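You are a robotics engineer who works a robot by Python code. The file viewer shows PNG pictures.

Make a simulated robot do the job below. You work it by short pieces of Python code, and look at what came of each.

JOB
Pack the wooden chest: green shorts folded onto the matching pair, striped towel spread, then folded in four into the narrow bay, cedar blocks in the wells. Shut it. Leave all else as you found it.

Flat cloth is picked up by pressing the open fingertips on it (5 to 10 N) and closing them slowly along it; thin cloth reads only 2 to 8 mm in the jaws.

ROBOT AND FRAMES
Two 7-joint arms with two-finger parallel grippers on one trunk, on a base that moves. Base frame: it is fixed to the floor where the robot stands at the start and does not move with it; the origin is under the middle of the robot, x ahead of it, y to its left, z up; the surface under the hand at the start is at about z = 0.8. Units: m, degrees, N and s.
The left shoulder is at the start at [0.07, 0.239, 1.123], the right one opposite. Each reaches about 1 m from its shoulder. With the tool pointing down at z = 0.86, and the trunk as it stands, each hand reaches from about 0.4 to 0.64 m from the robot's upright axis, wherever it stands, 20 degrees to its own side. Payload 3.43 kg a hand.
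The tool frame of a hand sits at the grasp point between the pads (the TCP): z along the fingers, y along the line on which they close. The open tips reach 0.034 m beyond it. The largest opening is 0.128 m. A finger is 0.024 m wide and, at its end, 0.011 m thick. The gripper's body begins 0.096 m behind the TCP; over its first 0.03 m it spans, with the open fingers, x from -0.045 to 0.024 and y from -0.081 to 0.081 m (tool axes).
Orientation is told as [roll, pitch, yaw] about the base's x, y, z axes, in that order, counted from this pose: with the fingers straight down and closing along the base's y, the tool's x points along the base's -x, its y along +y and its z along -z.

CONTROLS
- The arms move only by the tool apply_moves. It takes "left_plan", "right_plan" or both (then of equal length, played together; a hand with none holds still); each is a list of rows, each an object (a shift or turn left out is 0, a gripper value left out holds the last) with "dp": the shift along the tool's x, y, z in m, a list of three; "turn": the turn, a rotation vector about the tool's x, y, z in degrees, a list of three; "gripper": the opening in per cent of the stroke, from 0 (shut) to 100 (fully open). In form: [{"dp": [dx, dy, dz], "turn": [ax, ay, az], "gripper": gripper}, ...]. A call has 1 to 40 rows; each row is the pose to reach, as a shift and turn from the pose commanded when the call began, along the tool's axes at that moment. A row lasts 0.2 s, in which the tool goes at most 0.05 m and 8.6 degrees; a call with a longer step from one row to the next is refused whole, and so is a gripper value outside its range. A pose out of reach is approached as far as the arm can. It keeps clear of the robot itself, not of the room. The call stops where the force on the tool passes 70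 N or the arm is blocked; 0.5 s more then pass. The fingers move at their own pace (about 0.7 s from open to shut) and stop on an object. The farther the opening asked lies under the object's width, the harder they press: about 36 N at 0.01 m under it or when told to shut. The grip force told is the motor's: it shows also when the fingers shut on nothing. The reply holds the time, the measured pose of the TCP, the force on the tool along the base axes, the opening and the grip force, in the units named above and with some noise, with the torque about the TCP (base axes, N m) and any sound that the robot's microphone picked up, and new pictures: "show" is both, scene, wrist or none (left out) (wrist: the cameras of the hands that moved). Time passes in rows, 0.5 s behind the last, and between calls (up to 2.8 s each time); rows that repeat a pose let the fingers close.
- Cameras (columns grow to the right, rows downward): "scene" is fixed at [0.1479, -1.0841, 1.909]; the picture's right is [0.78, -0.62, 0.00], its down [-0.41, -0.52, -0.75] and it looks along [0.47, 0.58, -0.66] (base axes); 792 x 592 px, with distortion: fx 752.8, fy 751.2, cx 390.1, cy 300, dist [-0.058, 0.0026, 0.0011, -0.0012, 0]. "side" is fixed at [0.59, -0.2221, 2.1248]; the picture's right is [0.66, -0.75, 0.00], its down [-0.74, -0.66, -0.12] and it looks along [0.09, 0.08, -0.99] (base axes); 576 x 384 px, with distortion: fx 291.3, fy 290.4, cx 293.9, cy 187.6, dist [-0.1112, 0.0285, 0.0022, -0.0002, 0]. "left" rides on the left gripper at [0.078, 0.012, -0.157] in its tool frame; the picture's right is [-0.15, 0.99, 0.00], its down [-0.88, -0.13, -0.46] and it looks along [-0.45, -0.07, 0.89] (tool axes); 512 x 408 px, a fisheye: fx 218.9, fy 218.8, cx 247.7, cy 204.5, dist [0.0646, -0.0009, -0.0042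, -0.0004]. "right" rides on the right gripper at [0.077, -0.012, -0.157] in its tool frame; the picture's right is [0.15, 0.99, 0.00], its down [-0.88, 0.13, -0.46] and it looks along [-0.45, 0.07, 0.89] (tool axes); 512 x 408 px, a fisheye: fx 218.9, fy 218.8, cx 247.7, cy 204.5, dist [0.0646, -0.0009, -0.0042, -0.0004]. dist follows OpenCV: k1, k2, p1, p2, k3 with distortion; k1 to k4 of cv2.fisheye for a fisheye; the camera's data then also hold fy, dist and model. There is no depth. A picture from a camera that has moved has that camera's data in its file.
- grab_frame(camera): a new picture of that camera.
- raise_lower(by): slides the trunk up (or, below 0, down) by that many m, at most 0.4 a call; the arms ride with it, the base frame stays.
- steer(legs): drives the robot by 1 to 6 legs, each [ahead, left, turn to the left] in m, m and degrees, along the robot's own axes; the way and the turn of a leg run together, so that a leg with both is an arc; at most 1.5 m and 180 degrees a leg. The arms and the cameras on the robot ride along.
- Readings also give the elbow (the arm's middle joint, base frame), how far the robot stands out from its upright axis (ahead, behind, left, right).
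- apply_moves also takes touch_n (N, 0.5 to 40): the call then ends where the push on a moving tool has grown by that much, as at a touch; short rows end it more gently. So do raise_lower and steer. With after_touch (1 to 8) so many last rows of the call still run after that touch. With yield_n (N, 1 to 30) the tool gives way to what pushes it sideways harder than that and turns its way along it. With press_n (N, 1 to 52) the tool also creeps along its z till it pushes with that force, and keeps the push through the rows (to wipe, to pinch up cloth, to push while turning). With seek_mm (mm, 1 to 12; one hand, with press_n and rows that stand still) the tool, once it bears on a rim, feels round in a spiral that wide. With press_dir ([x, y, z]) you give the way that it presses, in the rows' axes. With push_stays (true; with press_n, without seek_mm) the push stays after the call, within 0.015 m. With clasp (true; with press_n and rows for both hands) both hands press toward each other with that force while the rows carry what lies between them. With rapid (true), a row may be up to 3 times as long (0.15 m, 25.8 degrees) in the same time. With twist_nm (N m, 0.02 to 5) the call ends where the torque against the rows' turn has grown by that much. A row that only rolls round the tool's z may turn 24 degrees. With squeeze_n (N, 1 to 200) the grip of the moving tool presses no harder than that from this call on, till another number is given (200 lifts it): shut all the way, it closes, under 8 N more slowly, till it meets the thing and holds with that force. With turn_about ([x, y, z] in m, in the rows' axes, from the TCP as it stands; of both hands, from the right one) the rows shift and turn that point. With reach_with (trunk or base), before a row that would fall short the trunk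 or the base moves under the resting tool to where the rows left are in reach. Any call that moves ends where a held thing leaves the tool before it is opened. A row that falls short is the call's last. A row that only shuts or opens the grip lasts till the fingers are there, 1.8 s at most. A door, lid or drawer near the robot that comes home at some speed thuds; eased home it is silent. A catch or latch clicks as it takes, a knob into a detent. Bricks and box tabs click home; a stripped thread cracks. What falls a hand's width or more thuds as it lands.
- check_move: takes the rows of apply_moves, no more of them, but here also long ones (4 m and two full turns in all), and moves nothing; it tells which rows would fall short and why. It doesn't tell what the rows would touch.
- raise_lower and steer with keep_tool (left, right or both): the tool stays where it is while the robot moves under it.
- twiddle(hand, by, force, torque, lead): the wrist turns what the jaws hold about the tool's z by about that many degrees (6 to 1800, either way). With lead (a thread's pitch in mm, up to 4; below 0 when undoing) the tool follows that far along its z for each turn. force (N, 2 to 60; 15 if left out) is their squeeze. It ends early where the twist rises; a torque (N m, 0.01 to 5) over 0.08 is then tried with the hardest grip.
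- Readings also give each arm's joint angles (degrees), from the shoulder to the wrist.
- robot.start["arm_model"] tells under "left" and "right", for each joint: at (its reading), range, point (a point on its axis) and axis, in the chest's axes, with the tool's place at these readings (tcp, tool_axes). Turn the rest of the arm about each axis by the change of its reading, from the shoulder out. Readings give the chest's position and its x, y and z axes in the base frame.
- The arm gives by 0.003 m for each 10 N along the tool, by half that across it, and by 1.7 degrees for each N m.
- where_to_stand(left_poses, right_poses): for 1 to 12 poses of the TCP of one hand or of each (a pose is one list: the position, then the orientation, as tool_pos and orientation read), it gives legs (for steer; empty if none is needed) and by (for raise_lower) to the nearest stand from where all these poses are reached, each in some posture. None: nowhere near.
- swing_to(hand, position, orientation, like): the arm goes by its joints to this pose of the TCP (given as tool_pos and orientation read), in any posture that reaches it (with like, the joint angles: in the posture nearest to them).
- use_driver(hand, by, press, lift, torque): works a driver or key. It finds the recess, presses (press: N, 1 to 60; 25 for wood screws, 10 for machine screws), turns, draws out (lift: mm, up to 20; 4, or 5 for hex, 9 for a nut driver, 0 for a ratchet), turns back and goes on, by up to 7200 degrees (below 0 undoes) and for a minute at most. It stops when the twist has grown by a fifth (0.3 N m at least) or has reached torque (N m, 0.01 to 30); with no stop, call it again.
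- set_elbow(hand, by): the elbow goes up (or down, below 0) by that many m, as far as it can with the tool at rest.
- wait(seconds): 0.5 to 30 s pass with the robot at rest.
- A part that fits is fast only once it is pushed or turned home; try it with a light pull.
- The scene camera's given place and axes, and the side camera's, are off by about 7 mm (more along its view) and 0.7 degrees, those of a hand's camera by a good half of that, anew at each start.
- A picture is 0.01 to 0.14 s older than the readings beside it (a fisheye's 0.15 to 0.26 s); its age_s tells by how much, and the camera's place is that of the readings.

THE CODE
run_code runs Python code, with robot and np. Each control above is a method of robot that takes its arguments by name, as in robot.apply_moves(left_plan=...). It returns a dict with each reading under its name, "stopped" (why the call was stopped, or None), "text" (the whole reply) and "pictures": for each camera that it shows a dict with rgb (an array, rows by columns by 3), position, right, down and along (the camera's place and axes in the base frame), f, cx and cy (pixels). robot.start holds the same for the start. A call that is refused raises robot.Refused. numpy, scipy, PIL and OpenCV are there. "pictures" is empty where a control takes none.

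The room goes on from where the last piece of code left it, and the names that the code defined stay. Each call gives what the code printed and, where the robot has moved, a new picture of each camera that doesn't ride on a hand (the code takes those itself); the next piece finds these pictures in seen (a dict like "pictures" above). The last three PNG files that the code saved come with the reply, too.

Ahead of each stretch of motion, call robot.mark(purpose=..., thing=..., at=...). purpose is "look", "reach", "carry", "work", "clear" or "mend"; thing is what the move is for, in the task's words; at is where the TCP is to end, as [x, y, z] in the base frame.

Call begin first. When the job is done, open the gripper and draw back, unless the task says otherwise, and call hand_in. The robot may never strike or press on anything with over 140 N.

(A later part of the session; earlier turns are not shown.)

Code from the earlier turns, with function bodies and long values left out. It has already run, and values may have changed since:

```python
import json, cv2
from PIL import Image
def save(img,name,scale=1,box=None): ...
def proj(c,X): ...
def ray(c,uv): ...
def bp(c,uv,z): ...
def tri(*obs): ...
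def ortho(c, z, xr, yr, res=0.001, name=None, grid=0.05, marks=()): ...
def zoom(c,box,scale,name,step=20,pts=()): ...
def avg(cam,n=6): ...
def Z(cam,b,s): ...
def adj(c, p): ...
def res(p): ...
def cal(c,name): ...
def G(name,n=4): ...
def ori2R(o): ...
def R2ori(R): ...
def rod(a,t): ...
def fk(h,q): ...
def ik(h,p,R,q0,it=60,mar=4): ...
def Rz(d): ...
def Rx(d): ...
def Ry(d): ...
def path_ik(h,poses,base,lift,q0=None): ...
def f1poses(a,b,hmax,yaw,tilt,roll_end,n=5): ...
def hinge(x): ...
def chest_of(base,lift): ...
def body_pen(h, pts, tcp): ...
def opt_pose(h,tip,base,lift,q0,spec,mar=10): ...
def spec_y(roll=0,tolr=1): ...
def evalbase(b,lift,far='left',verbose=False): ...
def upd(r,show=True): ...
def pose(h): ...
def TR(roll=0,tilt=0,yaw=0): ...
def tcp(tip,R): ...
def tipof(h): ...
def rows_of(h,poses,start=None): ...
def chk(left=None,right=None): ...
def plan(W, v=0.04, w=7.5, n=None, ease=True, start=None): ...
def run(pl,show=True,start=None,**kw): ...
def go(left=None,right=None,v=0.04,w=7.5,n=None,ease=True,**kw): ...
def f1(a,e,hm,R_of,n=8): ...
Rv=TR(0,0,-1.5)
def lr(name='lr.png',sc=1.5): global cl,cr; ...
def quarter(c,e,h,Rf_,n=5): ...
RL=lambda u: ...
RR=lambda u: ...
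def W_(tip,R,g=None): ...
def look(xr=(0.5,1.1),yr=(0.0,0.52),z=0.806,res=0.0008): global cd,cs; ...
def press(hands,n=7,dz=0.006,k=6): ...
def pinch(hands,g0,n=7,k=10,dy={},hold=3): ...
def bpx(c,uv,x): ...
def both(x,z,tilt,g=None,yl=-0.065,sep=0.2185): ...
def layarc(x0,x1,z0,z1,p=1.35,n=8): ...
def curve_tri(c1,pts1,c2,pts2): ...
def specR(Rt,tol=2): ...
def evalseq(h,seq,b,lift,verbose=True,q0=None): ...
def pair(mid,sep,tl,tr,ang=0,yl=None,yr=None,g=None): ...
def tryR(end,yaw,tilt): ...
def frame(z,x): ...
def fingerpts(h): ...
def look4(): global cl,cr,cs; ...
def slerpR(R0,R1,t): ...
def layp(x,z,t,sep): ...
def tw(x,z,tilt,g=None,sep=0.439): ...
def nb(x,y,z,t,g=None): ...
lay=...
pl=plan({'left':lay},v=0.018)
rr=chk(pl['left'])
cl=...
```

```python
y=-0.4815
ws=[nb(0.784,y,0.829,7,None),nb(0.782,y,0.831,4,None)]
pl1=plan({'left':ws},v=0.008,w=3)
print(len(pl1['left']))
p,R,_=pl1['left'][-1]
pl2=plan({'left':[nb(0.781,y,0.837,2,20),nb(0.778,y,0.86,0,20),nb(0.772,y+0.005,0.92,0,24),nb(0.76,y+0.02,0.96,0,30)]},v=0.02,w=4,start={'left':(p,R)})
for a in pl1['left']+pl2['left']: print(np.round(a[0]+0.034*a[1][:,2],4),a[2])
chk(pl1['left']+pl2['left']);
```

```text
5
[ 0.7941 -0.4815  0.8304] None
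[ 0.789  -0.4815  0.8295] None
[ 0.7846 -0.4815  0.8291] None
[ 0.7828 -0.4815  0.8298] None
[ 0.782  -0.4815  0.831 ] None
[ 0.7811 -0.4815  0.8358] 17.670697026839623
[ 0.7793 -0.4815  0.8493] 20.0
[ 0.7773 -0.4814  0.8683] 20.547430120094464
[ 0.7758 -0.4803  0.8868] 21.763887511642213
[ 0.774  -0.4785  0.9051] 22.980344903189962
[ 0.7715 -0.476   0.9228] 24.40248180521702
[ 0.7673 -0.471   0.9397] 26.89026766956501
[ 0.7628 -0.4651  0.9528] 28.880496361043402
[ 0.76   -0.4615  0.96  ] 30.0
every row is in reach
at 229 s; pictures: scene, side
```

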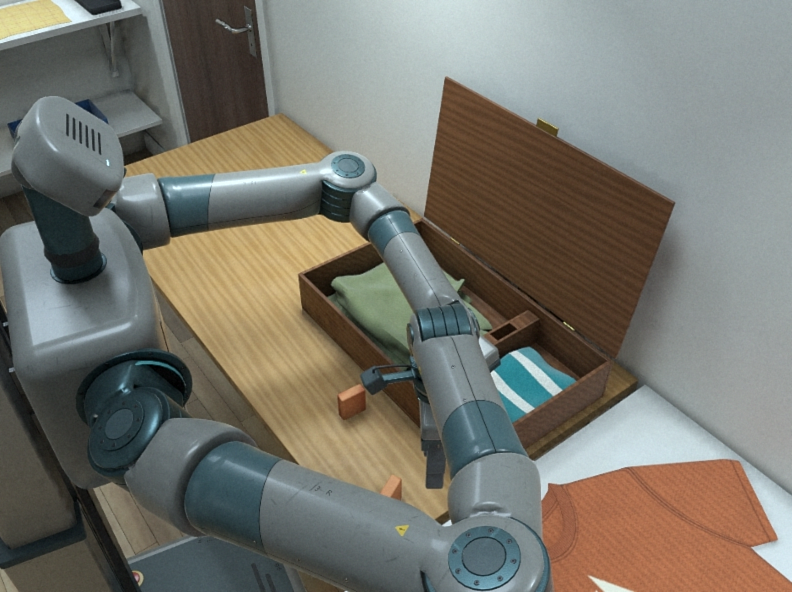

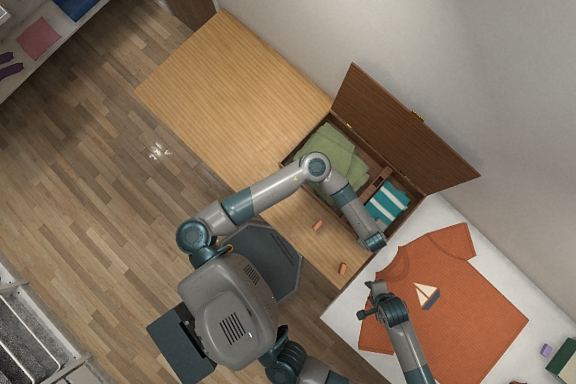

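```python
robot.mark(purpose='work',thing='striped towel',at=list(pl1['left'][-1][0]))
run(pl1,touch_n=None) if False else run(pl1)
p,R=pose('left')
a=[nb(0.7818,y,0.833,3.5,20),nb(0.781,y,0.837,2,20)]
pl2=plan({'left':[nb(0.778,y,0.86,0,20),nb(0.772,y+0.005,0.92,0,24),nb(0.76,y+0.02,0.96,0,30)]},v=0.025,w=4,start={'left':(a[-1][0],a[-1][1])})
rows=a+[(p_,R_,max(g_,20)) for p_,R_,g_ in pl2['left']]
robot.mark(purpose='clear',thing='striped towel',at=list(rows[-1][0]))
run({'left':rows})
look((0.68,1.1),(-0.62,-0.33),0.83,0.0007)
save(cl['rgb'],'l.png',2.2)
```

```text
t 230.7 stopped None base [0.2322, -0.2473, -12.7]
  left [0.7794, -0.4816, 0.865] [4.0, 0.5, -91.2] F [0.4, -0.3, 0.7] w 0.0084 g 26.1 q [84.4, 0.4, -99.1, 83.2, 81.2, -81.0, 5.6]
  right [0.5876, -0.6095, 1.0323] [0.2, 0.2, -37.4] F [-0.2, -0.3, -1.0] w 0.044 g 0.1 q [114.2, 59.2, -107.6, 135.8, -79.2, 83.5, -81.0]
  >> ["left joints allow a turn about the tool's z of: [170.0, -170.0]"]
t 232.9 stopped None base [0.2321, -0.2473, -12.7]
  left [0.7604, -0.4612, 0.9938] [-0.1, -0.4, -91.8] F [0.9, -1.4, 0.3] w 0.0369 g 0.0 q [93.6, 4.5, -90.7, 90.0, 93.5, -89.0, 6.2]
  right [0.5875, -0.6095, 1.0323] [0.2, 0.2, -37.4] F [-0.3, -0.4, -0.7] w 0.044 g 0.1 q [114.5, 59.2, -107.4, 135.7, -78.7, 83.8, -81.2]
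  >> ["left joints allow a turn about the tool's z of: [170.0, -170.0]"]
at 233 s; pictures: scene, side, lr.png, o.png, l.png
```

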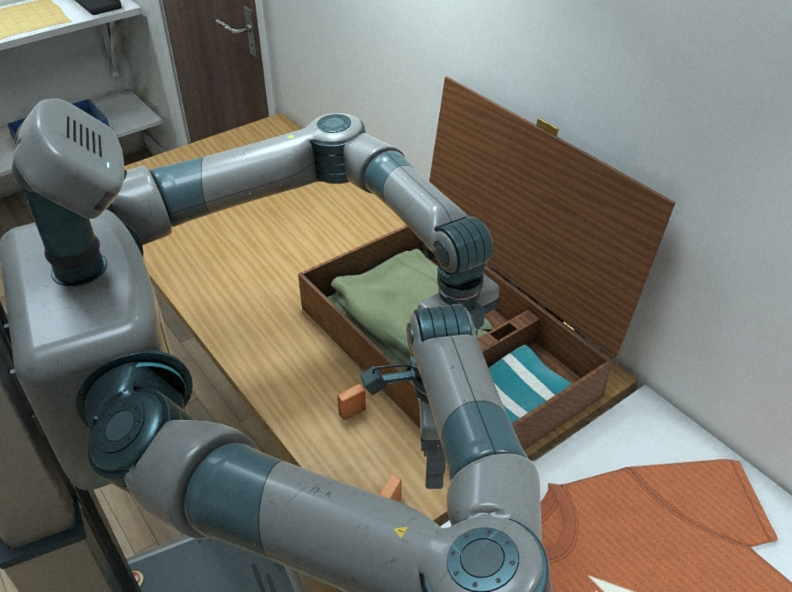

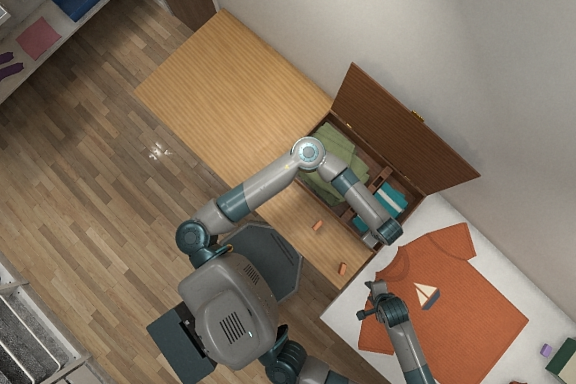

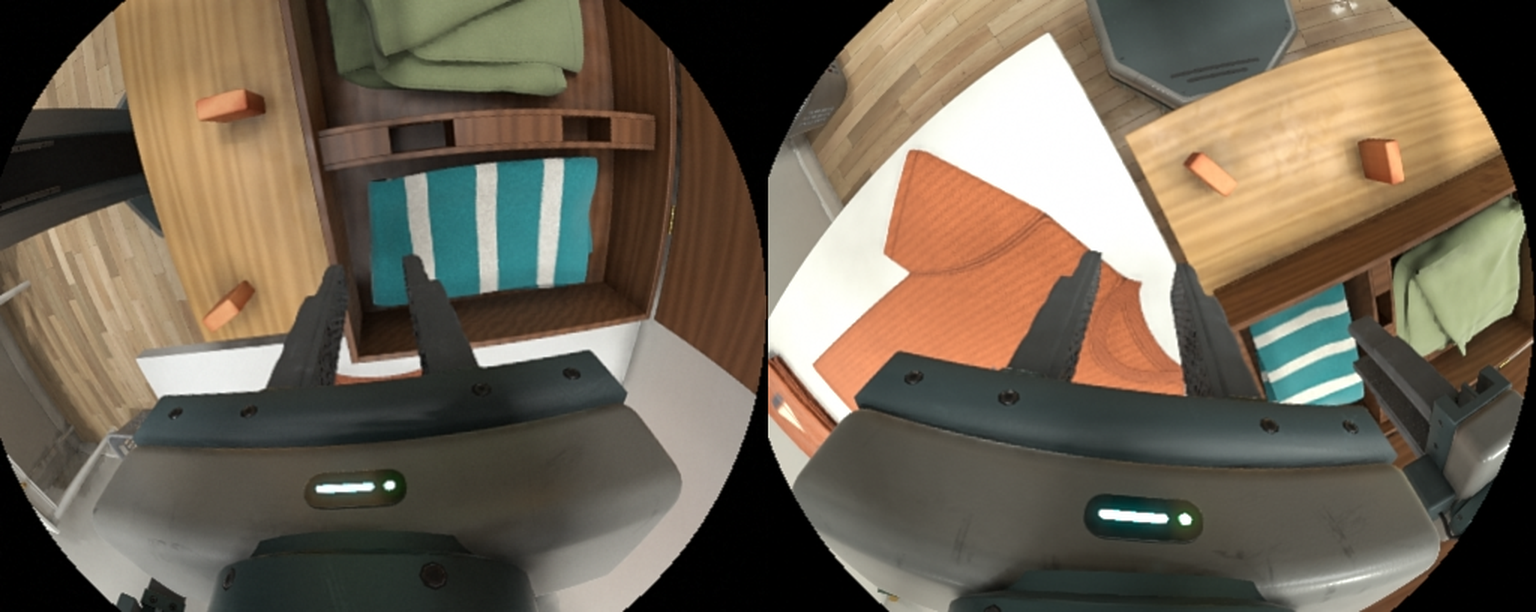

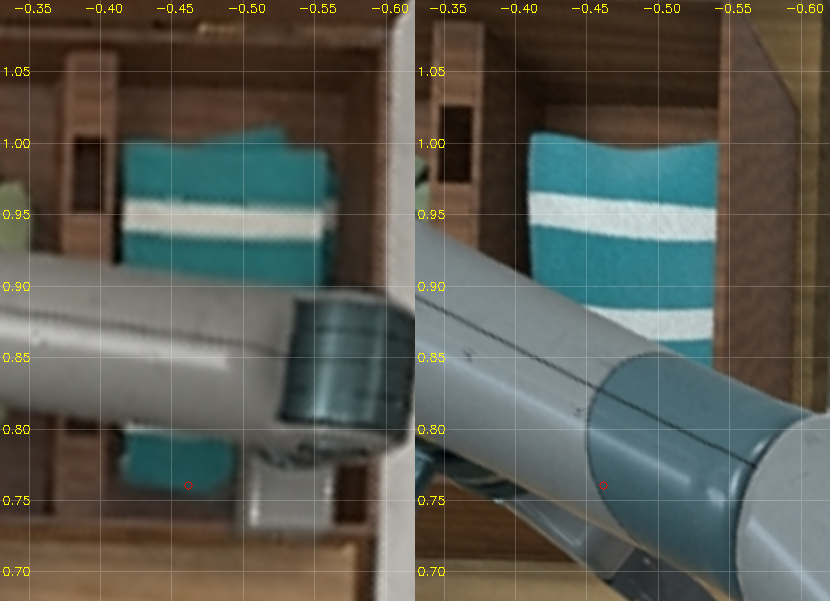

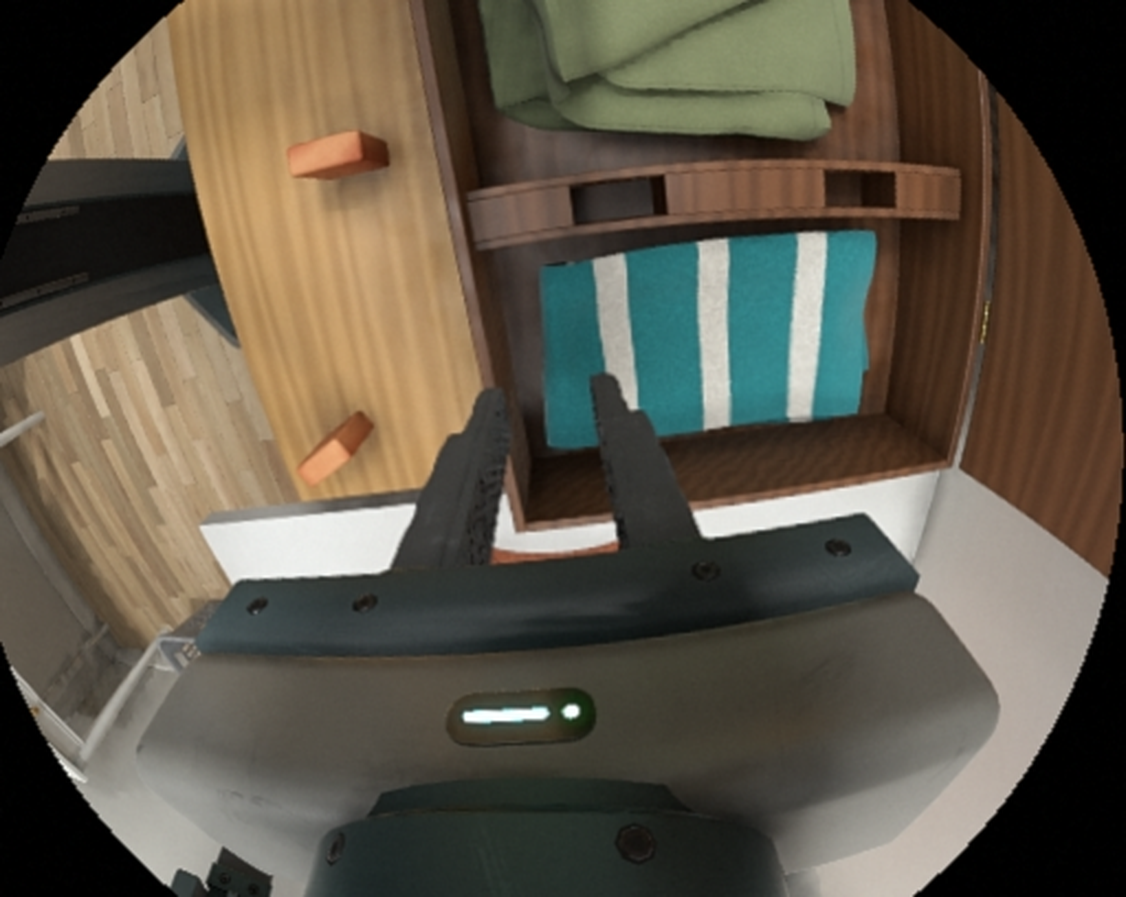

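```python
cl=G('left',8);cs=G('scene',8);cd=G('side',8);cr=G('right',8)
ortho(cl,0.82,(0.70,1.08),(-0.60,-0.33),0.0004,'ol.png')
u,v=proj(cs,[0.95,-0.47,0.82]);zoom(cs,(int(u-70),int(v-60),int(u+70),int(v+60)),7,'zs.png')
u,v=proj(cr,[0.9,-0.47,0.82]);zoom(cr,(int(u-60),int(v-60),int(u+60),int(v+50)),7,'zr.png')
```

```text
at 233 s; pictures: ol.png, zs.png, zr.png
```

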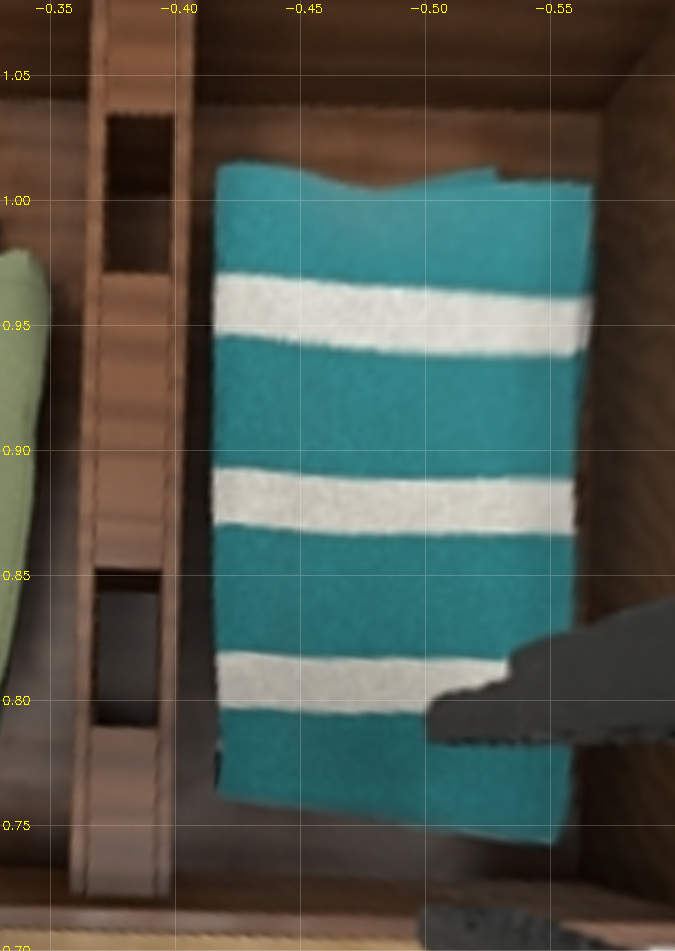

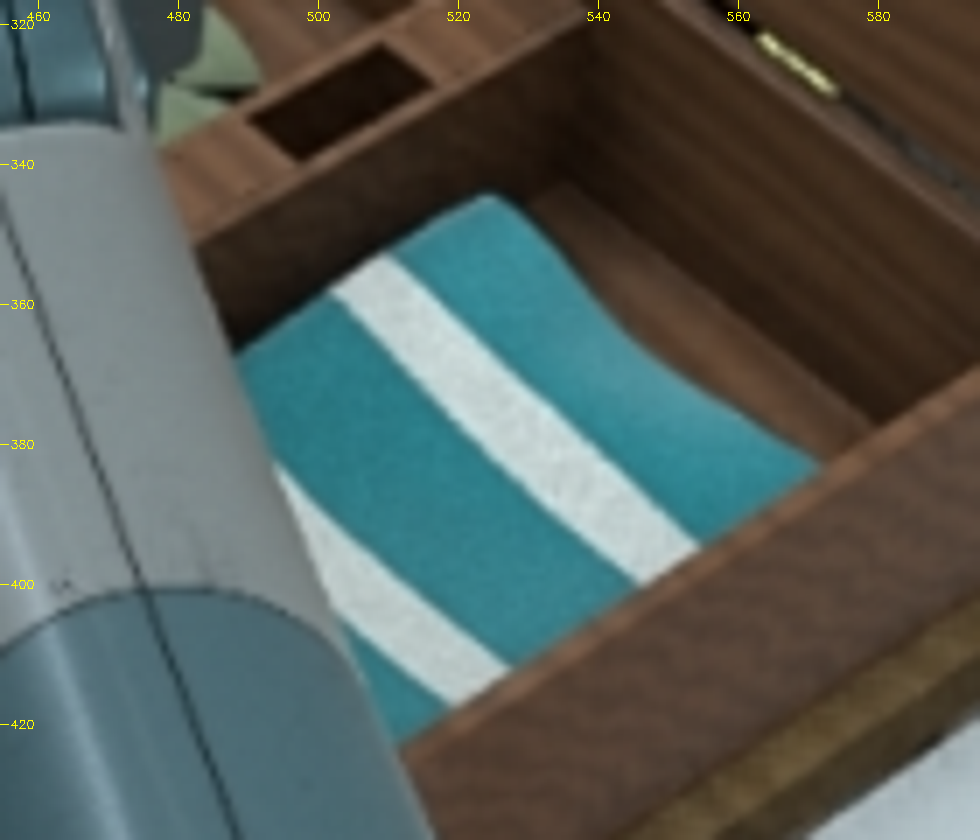

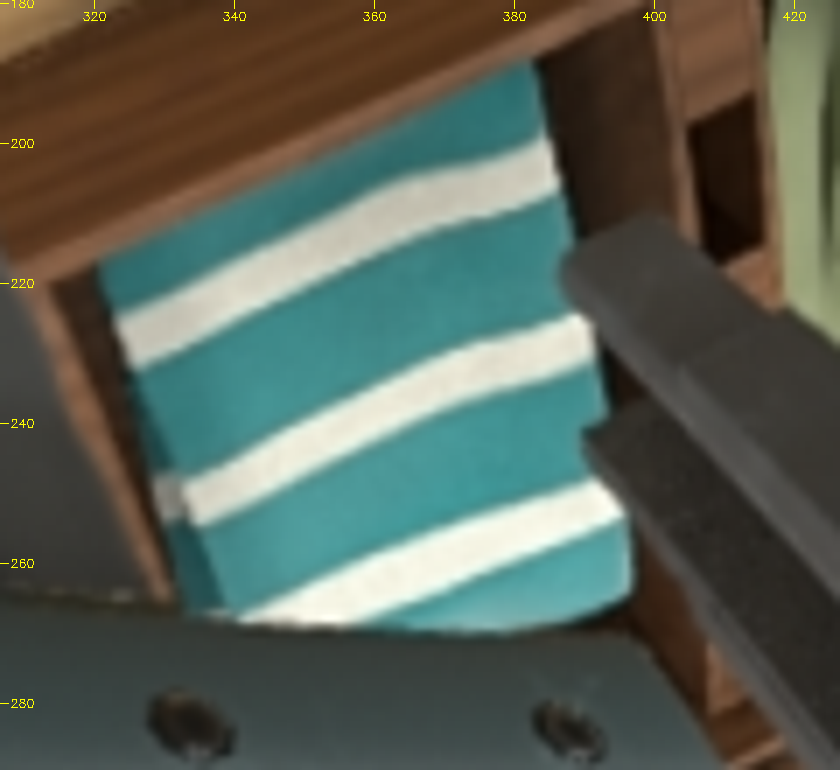

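```python
def stripe_edges(c,z,y,x0,x1):
    xs=np.arange(x0,x1,0.0005)
    X=np.stack([xs,np.full_like(xs,y),np.full_like(xs,z)],-1)
    uv=proj(c,X).astype(np.float32)
    im=cv2.remap(c['rgb'],uv[None,:,0],uv[None,:,1],cv2.INTER_LINEAR)[0].astype(float)
    m=(im[:,0]>130)&(im[:,2]>130)
    return xs[m].mean() if m.sum()>10 else np.nan
for xc in (0.805,0.877,0.952):
  for y in (-0.425,-0.445,-0.465,-0.485,-0.505,-0.525,-0.545):
    out=[]
    for c2 in (cs,cr,cd):
        zs=np.arange(0.806,0.86,0.001)
        d=np.array([stripe_edges(cl,z,y,xc-0.035,xc+0.035)-stripe_edges(c2,z,y,xc-0.035,xc+0.035) for z in zs])
        out.append(round(zs[np.nanargmin(abs(d))],3) if np.isfinite(d).any() else None)
    print(xc,y,out)
```

```text
0.805 -0.425 [np.float64(0.855), np.float64(0.841), None]
0.805 -0.445 [np.float64(0.851), np.float64(0.836), None]
0.805 -0.465 [np.float64(0.857), np.float64(0.83), None]
0.805 -0.485 [None, np.float64(0.829), np.float64(0.853)]
0.805 -0.505 [None, np.float64(0.824), None]
0.805 -0.525 [None, np.float64(0.821), None]
0.805 -0.545 [None, None, None]
0.877 -0.425 [None, np.float64(0.838), np.float64(0.858)]
0.877 -0.445 [np.float64(0.807), np.float64(0.833), np.float64(0.858)]
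0.877 -0.465 [np.float64(0.841), np.float64(0.858), np.float64(0.858)]
0.877 -0.485 [np.float64(0.829), np.float64(0.828), np.float64(0.859)]
0.877 -0.505 [np.float64(0.826), np.float64(0.828), None]
0.877 -0.525 [np.float64(0.826), np.float64(0.829), None]
0.877 -0.545 [np.float64(0.843), np.float64(0.831), None]
0.952 -0.425 [np.float64(0.832), np.float64(0.843), np.float64(0.843)]
0.952 -0.445 [np.float64(0.833), np.float64(0.841), np.float64(0.84)]
0.952 -0.465 [np.float64(0.827), np.float64(0.838), np.float64(0.837)]
0.952 -0.485 [np.float64(0.828), np.float64(0.836), np.float64(0.836)]
0.952 -0.505 [np.float64(0.824), np.float64(0.834), np.float64(0.836)]
0.952 -0.525 [np.float64(0.822), np.float64(0.827), np.float64(0.834)]
0.952 -0.545 [np.float64(0.839), np.float64(0.816), np.float64(0.832)]
at 233 s; pictures: none, as the robot has not moved
```

```python
B=[np.array([0.648,-0.312,0.822]),np.array([0.575,-0.52,0.822])]
def tile(c,P,half,sc):
    u,v=proj(c,P);box=(int(u-half),int(v-half),int(u+half),int(v+half))
    zoom(c,box,sc,'t.png',10);return np.array(Image.open('t.png')),box
boxes={}
for i,P in enumerate(B):
    ims=[]
    for nm,c in (('l',cl),('r',cr),('s',cs)):
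        im,box=tile(c,P,30,9);ims.append(im);boxes[i,nm]=box
    Image.fromarray(np.hstack(ims)).save(f'b{i}.png')
import os;os.remove('t.png')
print(boxes)
```

```text
{(0, 'l'): (126, 40, 186, 100), (0, 'r'): (376, 75, 436, 135), (0, 's'): (320, 372, 380, 432), (1, 'l'): (123, 172, 183, 232), (1, 'r'): (261, 83, 321, 143), (1, 's'): (358, 468, 418, 528)}
at 233 s; pictures: b0.png, b1.png
```

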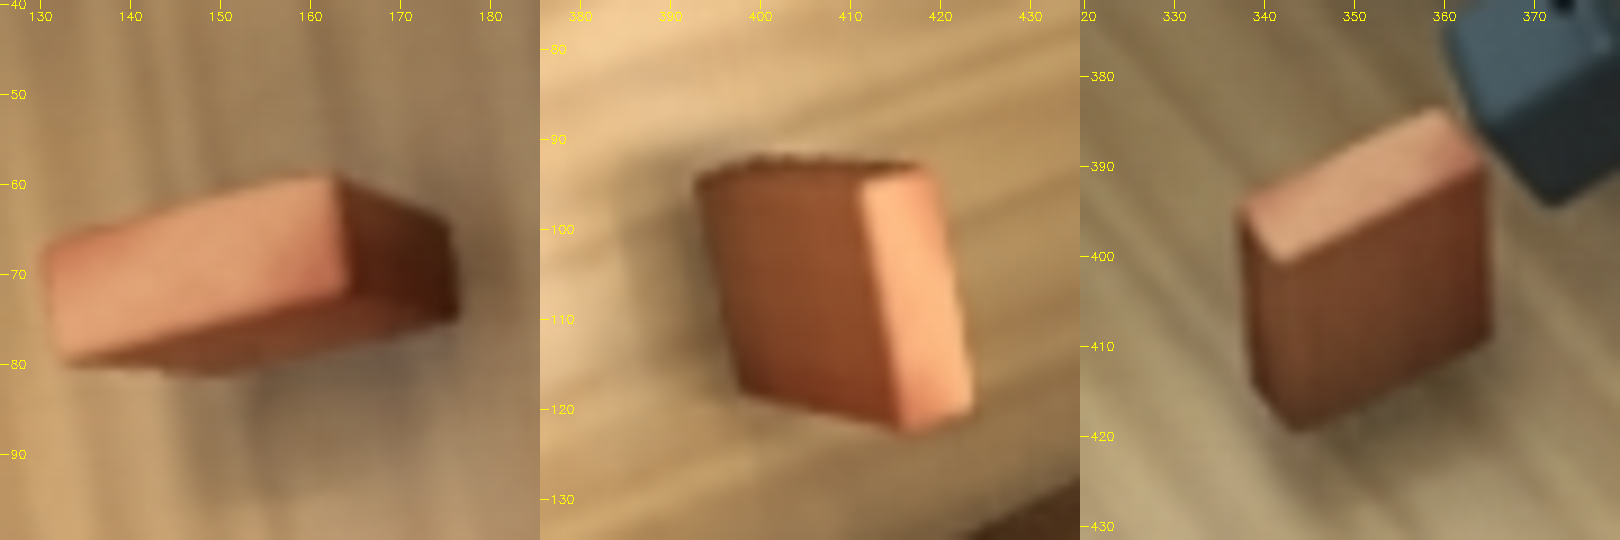

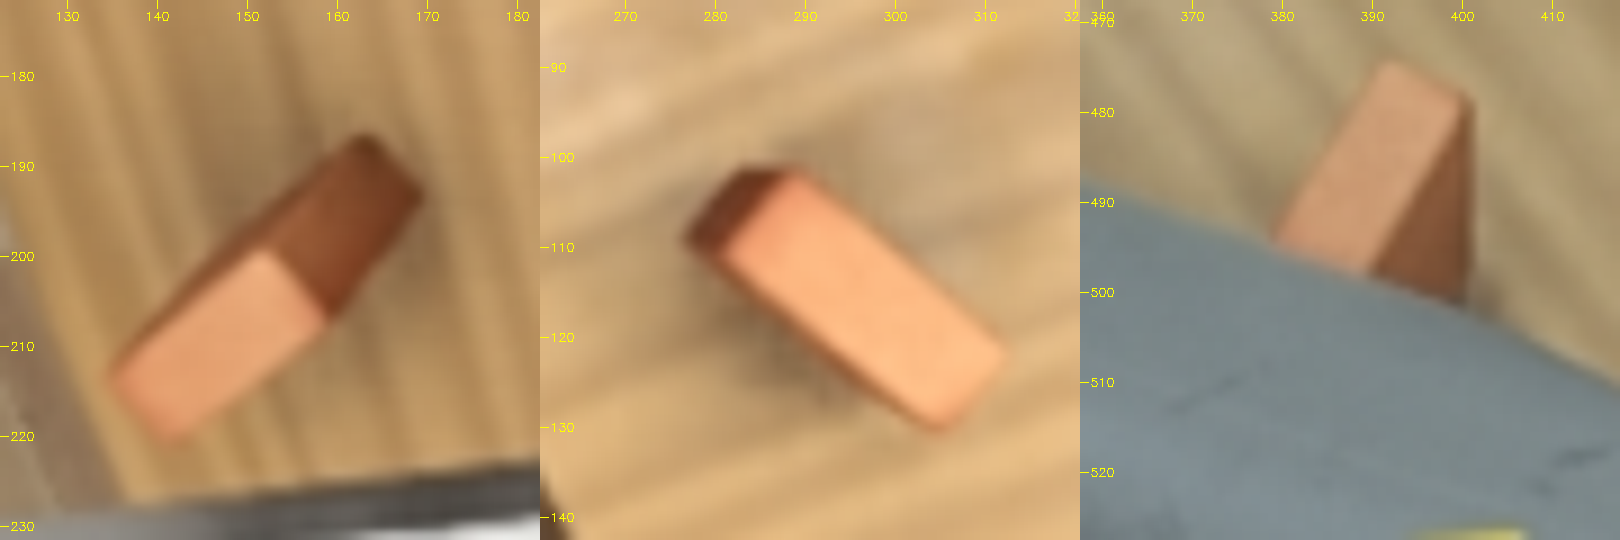

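```python
from scipy.optimize import least_squares
def px(box,x,y,off=0,sc=9): return np.array([box[0]+(x-off)/sc-0.5,box[1]+y/sc-0.5])
O0={'l':[(40,245,-1,1,1),(335,172,1,1,1),(350,292,1,-1,1),(58,367,-1,-1,1),(448,220,1,1,0),(460,320,1,-1,0),(222,377,-1,-1,0)],
'r':[(862,180,-1,-1,1),(932,165,-1,1,1),(975,412,1,1,1),(905,437,1,-1,1),(693,180,-1,-1,0),(742,393,1,-1,0)],
's':[(1237,205,-1,1,1),(1440,105,1,1,1),(1487,160,1,-1,1),(1282,265,-1,-1,1),(1252,385,-1,1,0),(1295,435,-1,-1,0),(1493,335,1,-1,0)]}
O1={'l':[(105,378,-1,1,1),(265,248,1,1,1),(330,322,1,-1,1),(172,445,-1,-1,1),(365,130,1,1,0),(425,195,1,-1,0)],
'r':[(797,168,-1,1,1),(722,255,-1,-1,1),(942,437,1,-1,1),(1012,355,1,1,1),(745,168,-1,1,0),(683,242,-1,-1,0)],
's':[(1390,58,1,1,1),(1470,98,1,-1,1)]}
C={'l':cl,'r':cr,'s':cs};OFF={'l':0,'r':540,'s':1080}
def corner(p,a,b,t,z0=0.7995):
    x,y,th,L,Wd,H=p; th=np.radians(th)
    return np.array([x+a*L/2*np.cos(th)-b*Wd/2*np.sin(th),y+a*L/2*np.sin(th)+b*Wd/2*np.cos(th),z0+t*H])
for i,O in enumerate((O0,O1)):
    for cams in (('l',),('r',),('s',),('l','r','s')):
        if i==1 and cams==('s',): continue
        f=lambda p:np.concatenate([proj(C[k],corner(p,*o[2:]))-px(boxes[i,k],o[0],o[1],OFF[k]) for k in cams for o in O[k]])
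        s=least_squares(f,[B[i][0],B[i][1],[0,25][i],0.05,0.02,0.045])
        print(i,cams,np.round(s.x,4),np.round(np.std(s.fun),2))
```

```text
0 ('l',) [ 0.6481 -0.3134 -4.8323  0.0478  0.0186  0.0574] 0.38
0 ('r',) [ 0.6491 -0.3124 -5.1623  0.0493  0.0182  0.0562] 0.29
0 ('s',) [ 0.6488 -0.3148 -4.2798  0.0488  0.0177  0.0555] 0.16
0 ('l', 'r', 's') [ 0.6484 -0.3138 -4.6357  0.0483  0.0181  0.057 ] 0.49
1 ('l',) [ 0.5743 -0.5194 24.3651  0.0484  0.0182  0.0545] 0.09
1 ('r',) [ 0.5778 -0.5189 23.9585  0.0485  0.0187  0.0537] 0.12
1 ('l', 'r', 's') [ 0.5766 -0.5192 23.6799  0.0471  0.0182  0.0565] 0.59
at 233 s; pictures: none, as the robot has not moved
```

```python
CL0=cl
ims=[]
for c in (cl,cs,cr):
    ortho(c,0.871,(0.77,1.01),(-0.42,-0.35),0.00025,'t.png',grid=0.02);ims.append(np.array(Image.open('t.png')))
Image.fromarray(np.hstack(ims)).save('w.png');os.remove('t.png')
u,v=proj(cl,[0.89,-0.385,0.871]);zoom(cl,(int(u-100),int(v-30),int(u+90),int(v+30)),8,'zl.png')
print(int(u-100),int(v-30),cl['position'])
```

```text
239 57 [ 0.7734 -0.3826  1.1546]
at 233 s; pictures: w.png, zl.png
```

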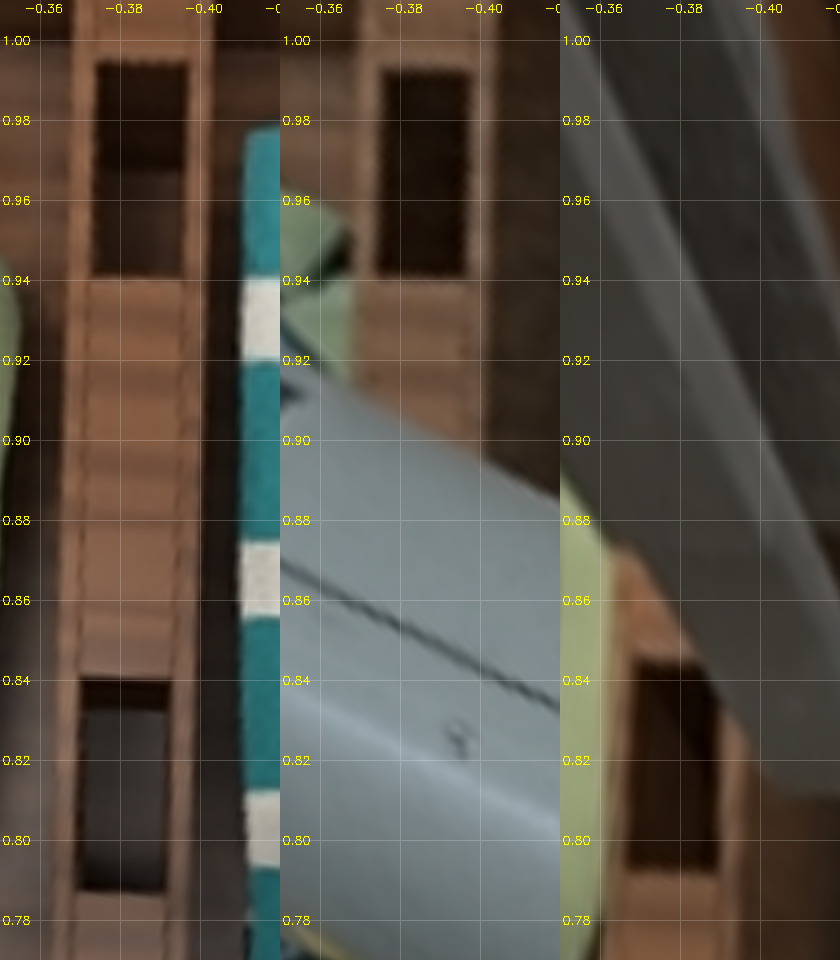

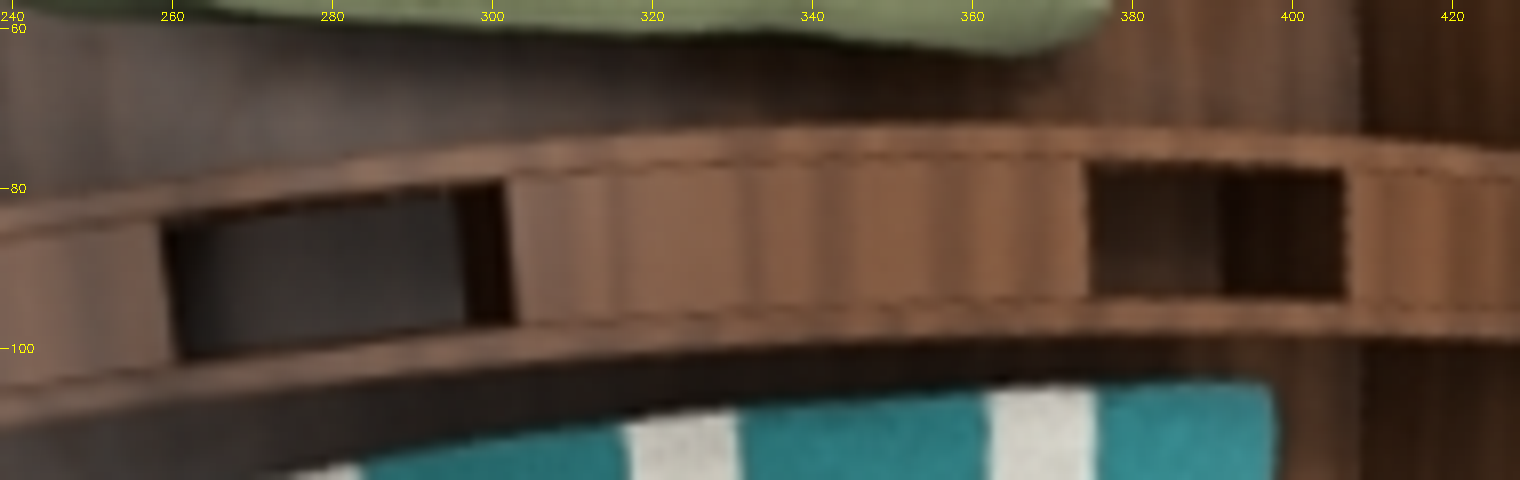

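```python
print([ (j['range']) for j in robot.start['arm_model']['right']['joints']] if 'joints' in robot.start['arm_model']['right'] else robot.start['arm_model']['right'])
B1=np.array([0.6481,-0.3134,0.8415]);B2=np.array([0.5778,-0.5189,0.8415])
R1=TR(0,0,-4.8);R2=TR(0,0,24)
WN=np.array([0.8140,-0.3810,0.873]);WF=np.array([0.9672,-0.3852,0.873])
up=lambda d:np.array([0,0,d])
for nm,Wl in (('near',WN),('far',WF)):
    print('LEFT',nm);chk(left=[W_(B1+up(0.06),R1),W_(B1,R1),W_(B1+up(0.12),R1),W_(Wl+up(0.08),Rv),W_(Wl,Rv)])
    print('RIGHT',nm);chk(right=[W_(B2+up(0.06),R2),W_(B2,R2),W_(B2+up(0.12),R2),W_(Wl+up(0.08),Rv),W_(Wl,Rv)])
```

```text
{'at': [94.19, 31.49, -81.97, 116.67, -82.39, 97.45, -94.08], 'range': [[-66.0, 170.0], [-23.0, 147.0], [-147.0, 147.0], [2.0, 144.0], [-164.0, 164.0], [-115.0, 115.0], [-172.0, 172.0]], 'point': [[0.065, -0.164, 0.0005], [0.065, -0.2401, 0.0005], [0.1743, -0.3073, 0.0089], [0.4457, -0.4364, 0.0345], [0.4854, -0.3327, 0.0532], [0.5013, -0.1064, 0.0832], [0.5018, -0.1063, 0.0282]], 'axis': [[0.0, -1.0, -0.0006], [0.0774, 0.0006, -0.997], [0.8502, -0.5224, 0.0657], [-0.1494, -0.1198, 0.9815], [0.0695, 0.9889, 0.1312], [-0.9974, 0.0712, -0.0082], [0.0083, 0.001, -1.0]], 'slides': [False, False, False, False, False, False, False], 'tcp': [0.5033, -0.1061, -0.1528], 'tool_axes': [[-1.0, 0.0001, -0.0083], [0.0001, 1.0, 0.001], [0.0083, 0.001, -1.0]]}
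LEFT near
every row is in reach
RIGHT near
right hand would fall short: row 4, 5 (row 4: the arm would meet the other arm; short by 0.155 m and 15.0 degrees; the last pose is in reach with the trunk moved by 0.2 m; with reach_with the robot looks for a place from which the rows are in reach)
LEFT far
every row is in reach
RIGHT far
right hand would fall short: row 4, 5 (row 4: the arm would meet the other arm; short by 0.3 m and 19.0 degrees; the last pose is in reach with the trunk moved by -0.15 m; with reach_with the robot looks for a place from which the rows are in reach)
at 233 s; pictures: scene, side
```

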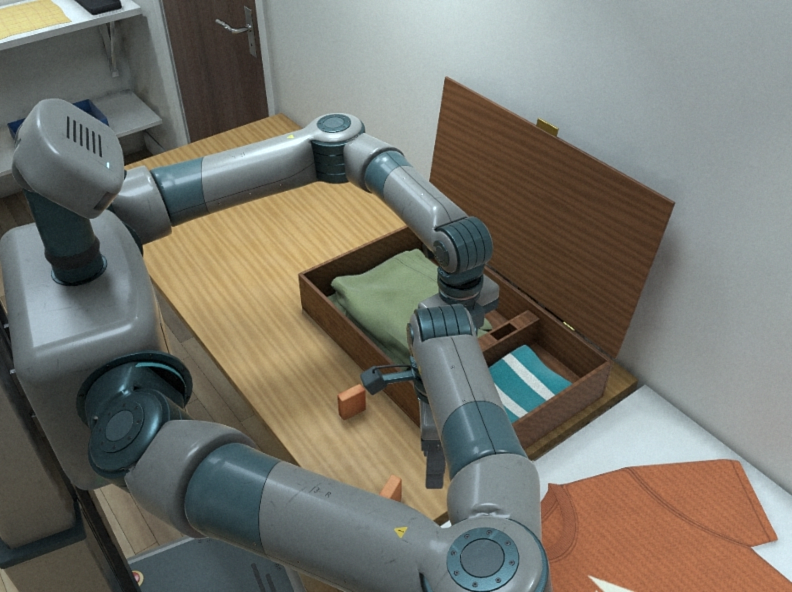

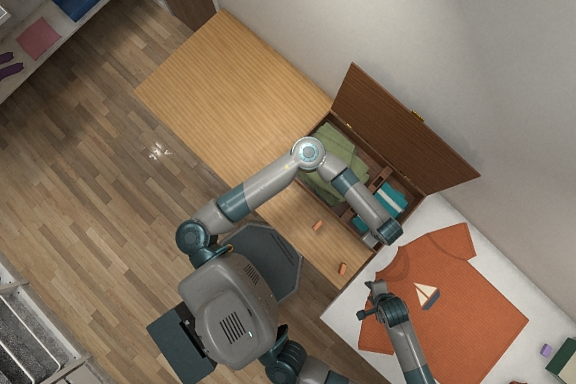

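```python
Lw=[W_([0.70,-0.375,0.955],TR(0,0,-45),32),W_([0.655,-0.320,0.925],TR(0,0,-9),32),W_(B1+up(0.045),R1,32)]
Rw=[W_([0.585,-0.575,0.97],TR(0,0,-10),32),W_([0.579,-0.526,0.925],TR(0,0,20),32),W_(B2+up(0.045),R2,32)]
pl=plan({'left':Lw,'right':Rw},v=0.04,w=8)
print(len(pl['left']));r=chk(pl['left'],pl['right'])
if 'every row' in r['text']:
    robot.mark(purpose='reach',thing='cedar blocks',at=list(Lw[-1][0]))
    run(pl)
    cl=G('left',6);cr=G('right',6)
    def boxpts(p): return [corner(p,a,b,t) for a in(-1,1) for b in (-1,1) for t in (0,1)]
    P1=[0.6481,-0.3134,-4.8,0.0483,0.0182,0.055];P2=[0.5778,-0.5189,24,0.0483,0.0182,0.055]
    zoom(cl,(170,110,330,270),5,'a.png',20,boxpts(P1));zoom(cr,(180,110,340,270),5,'b.png',20,boxpts(P2))
    Image.fromarray(np.hstack([np.array(Image.open('a.png')),np.array(Image.open('b.png'))])).save('o.png');os.remove('a.png');os.remove('b.png')
```

```text
14
every row is in reach
t 236.6 stopped None base [0.2321, -0.2473, -12.7]
  left [0.6478, -0.3122, 0.9215] [0.3, 0.0, -4.6] F [-0.1, -0.8, 0.4] w 0.0397 g 0.2 q [90.5, 19.5, -98.8, 126.6, 85.1, -83.1, 115.4]
  right [0.5777, -0.5188, 0.9206] [0.1, 0.1, 24.1] F [0.3, -0.6, -0.4] w 0.0412 g 0.0 q [98.9, 44.6, -110.9, 140.8, -97.5, 75.9, -120.7]
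  >> ["left joints allow a turn about the tool's z of: [280.0, -60.0]", "right joints allow a turn about the tool's z of: [290.0, -50.0]"]
at 237 s; pictures: scene, side, o.png
```

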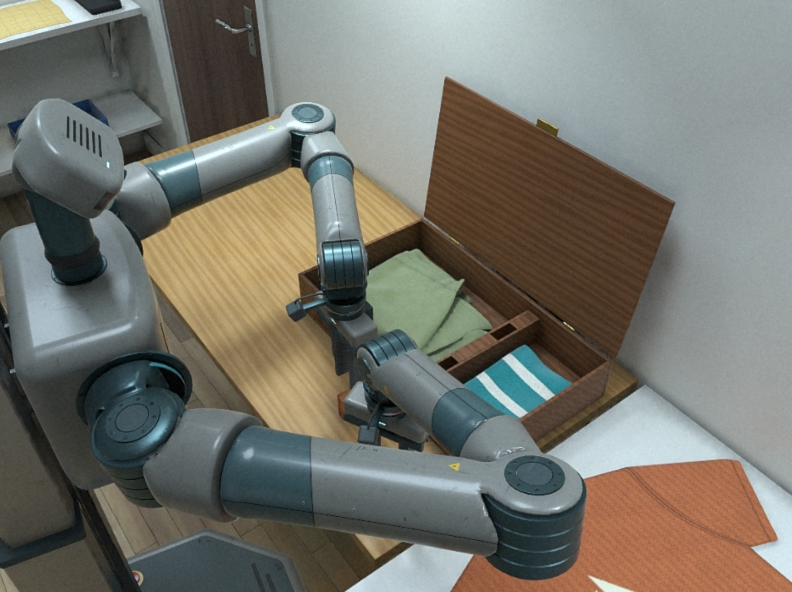

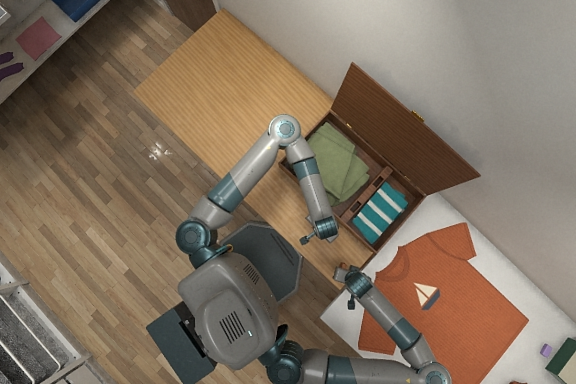

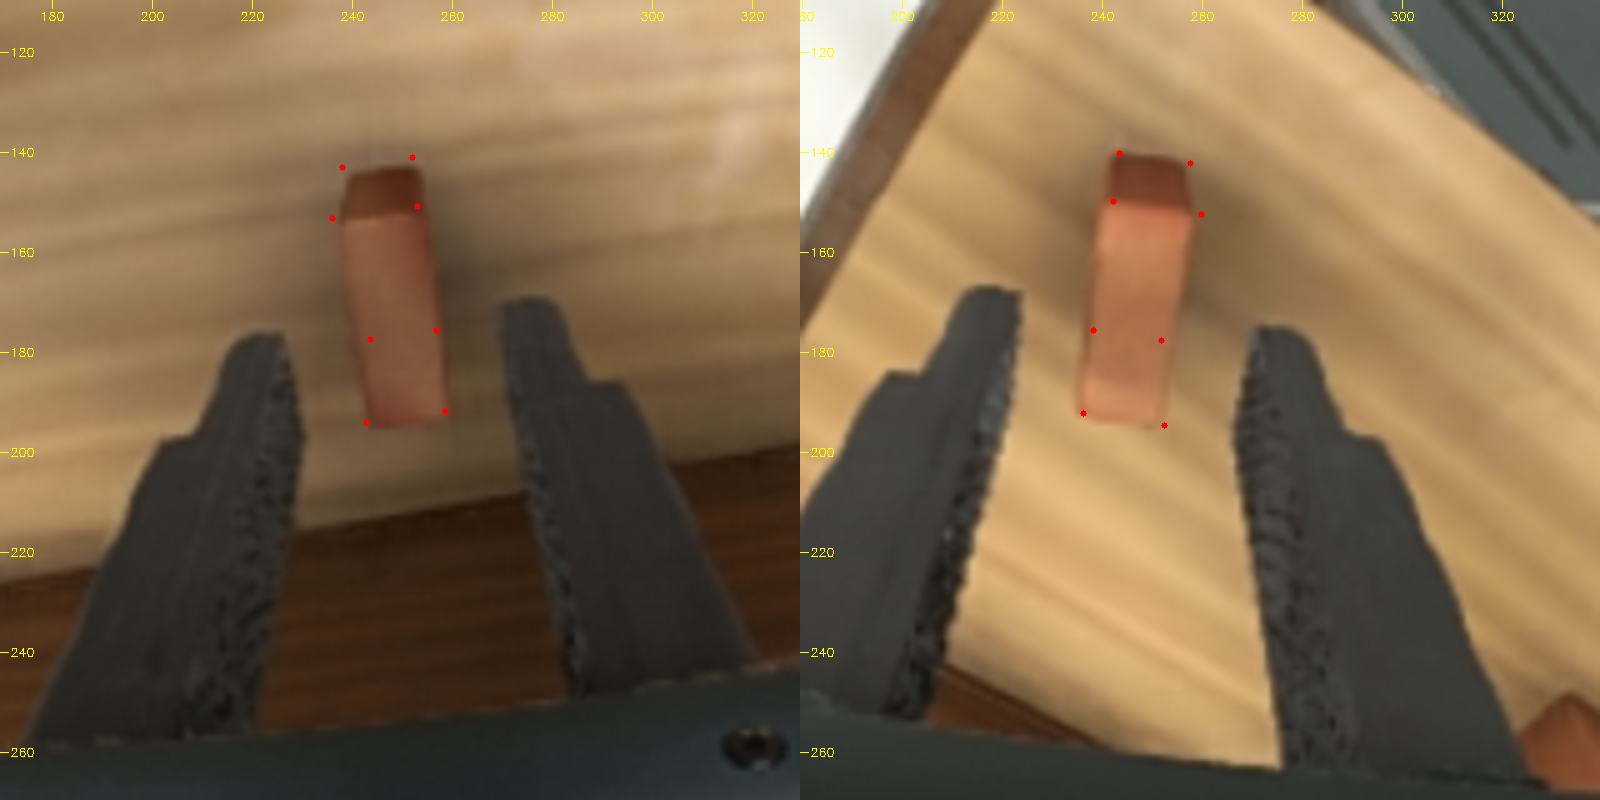

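```python
B1=np.array([0.6490,-0.3124,0.8415]);B2=np.array([0.5783,-0.5200,0.8415])
pl=plan({'left':[W_(B1,R1,26)],'right':[W_(B2,R2,26)]},v=0.016)
for h,Bq,Rq in (('left',B1,R1),('right',B2,R2)):
    pl[h]+= [W_(Bq,Rq,0)]*2
robot.mark(purpose='reach',thing='cedar blocks',at=list(tcp(B1,R1)))
run(pl,squeeze_n=20)
lr()
```

```text
t 239.9 stopped None base [0.2322, -0.2473, -12.7]
  left [0.6487, -0.3129, 0.8759] [0.0, 0.3, -5.0] F [0.1, -0.4, 0.1] w 0.0192 g 17.4 q [86.5, 19.3, -102.7, 125.0, 79.3, -80.6, 114.5]
  right [0.5786, -0.5198, 0.8757] [-0.2, 0.0, 23.9] F [0.2, -0.7, 0.2] w 0.0192 g 17.2 q [93.1, 44.0, -113.4, 139.1, -105.3, 74.7, -119.7]
  >> ["left joints allow a turn about the tool's z of: [290.0, -60.0]", "right joints allow a turn about the tool's z of: [300.0, -50.0]"]
at 240 s; pictures: scene, side, lr.png
```

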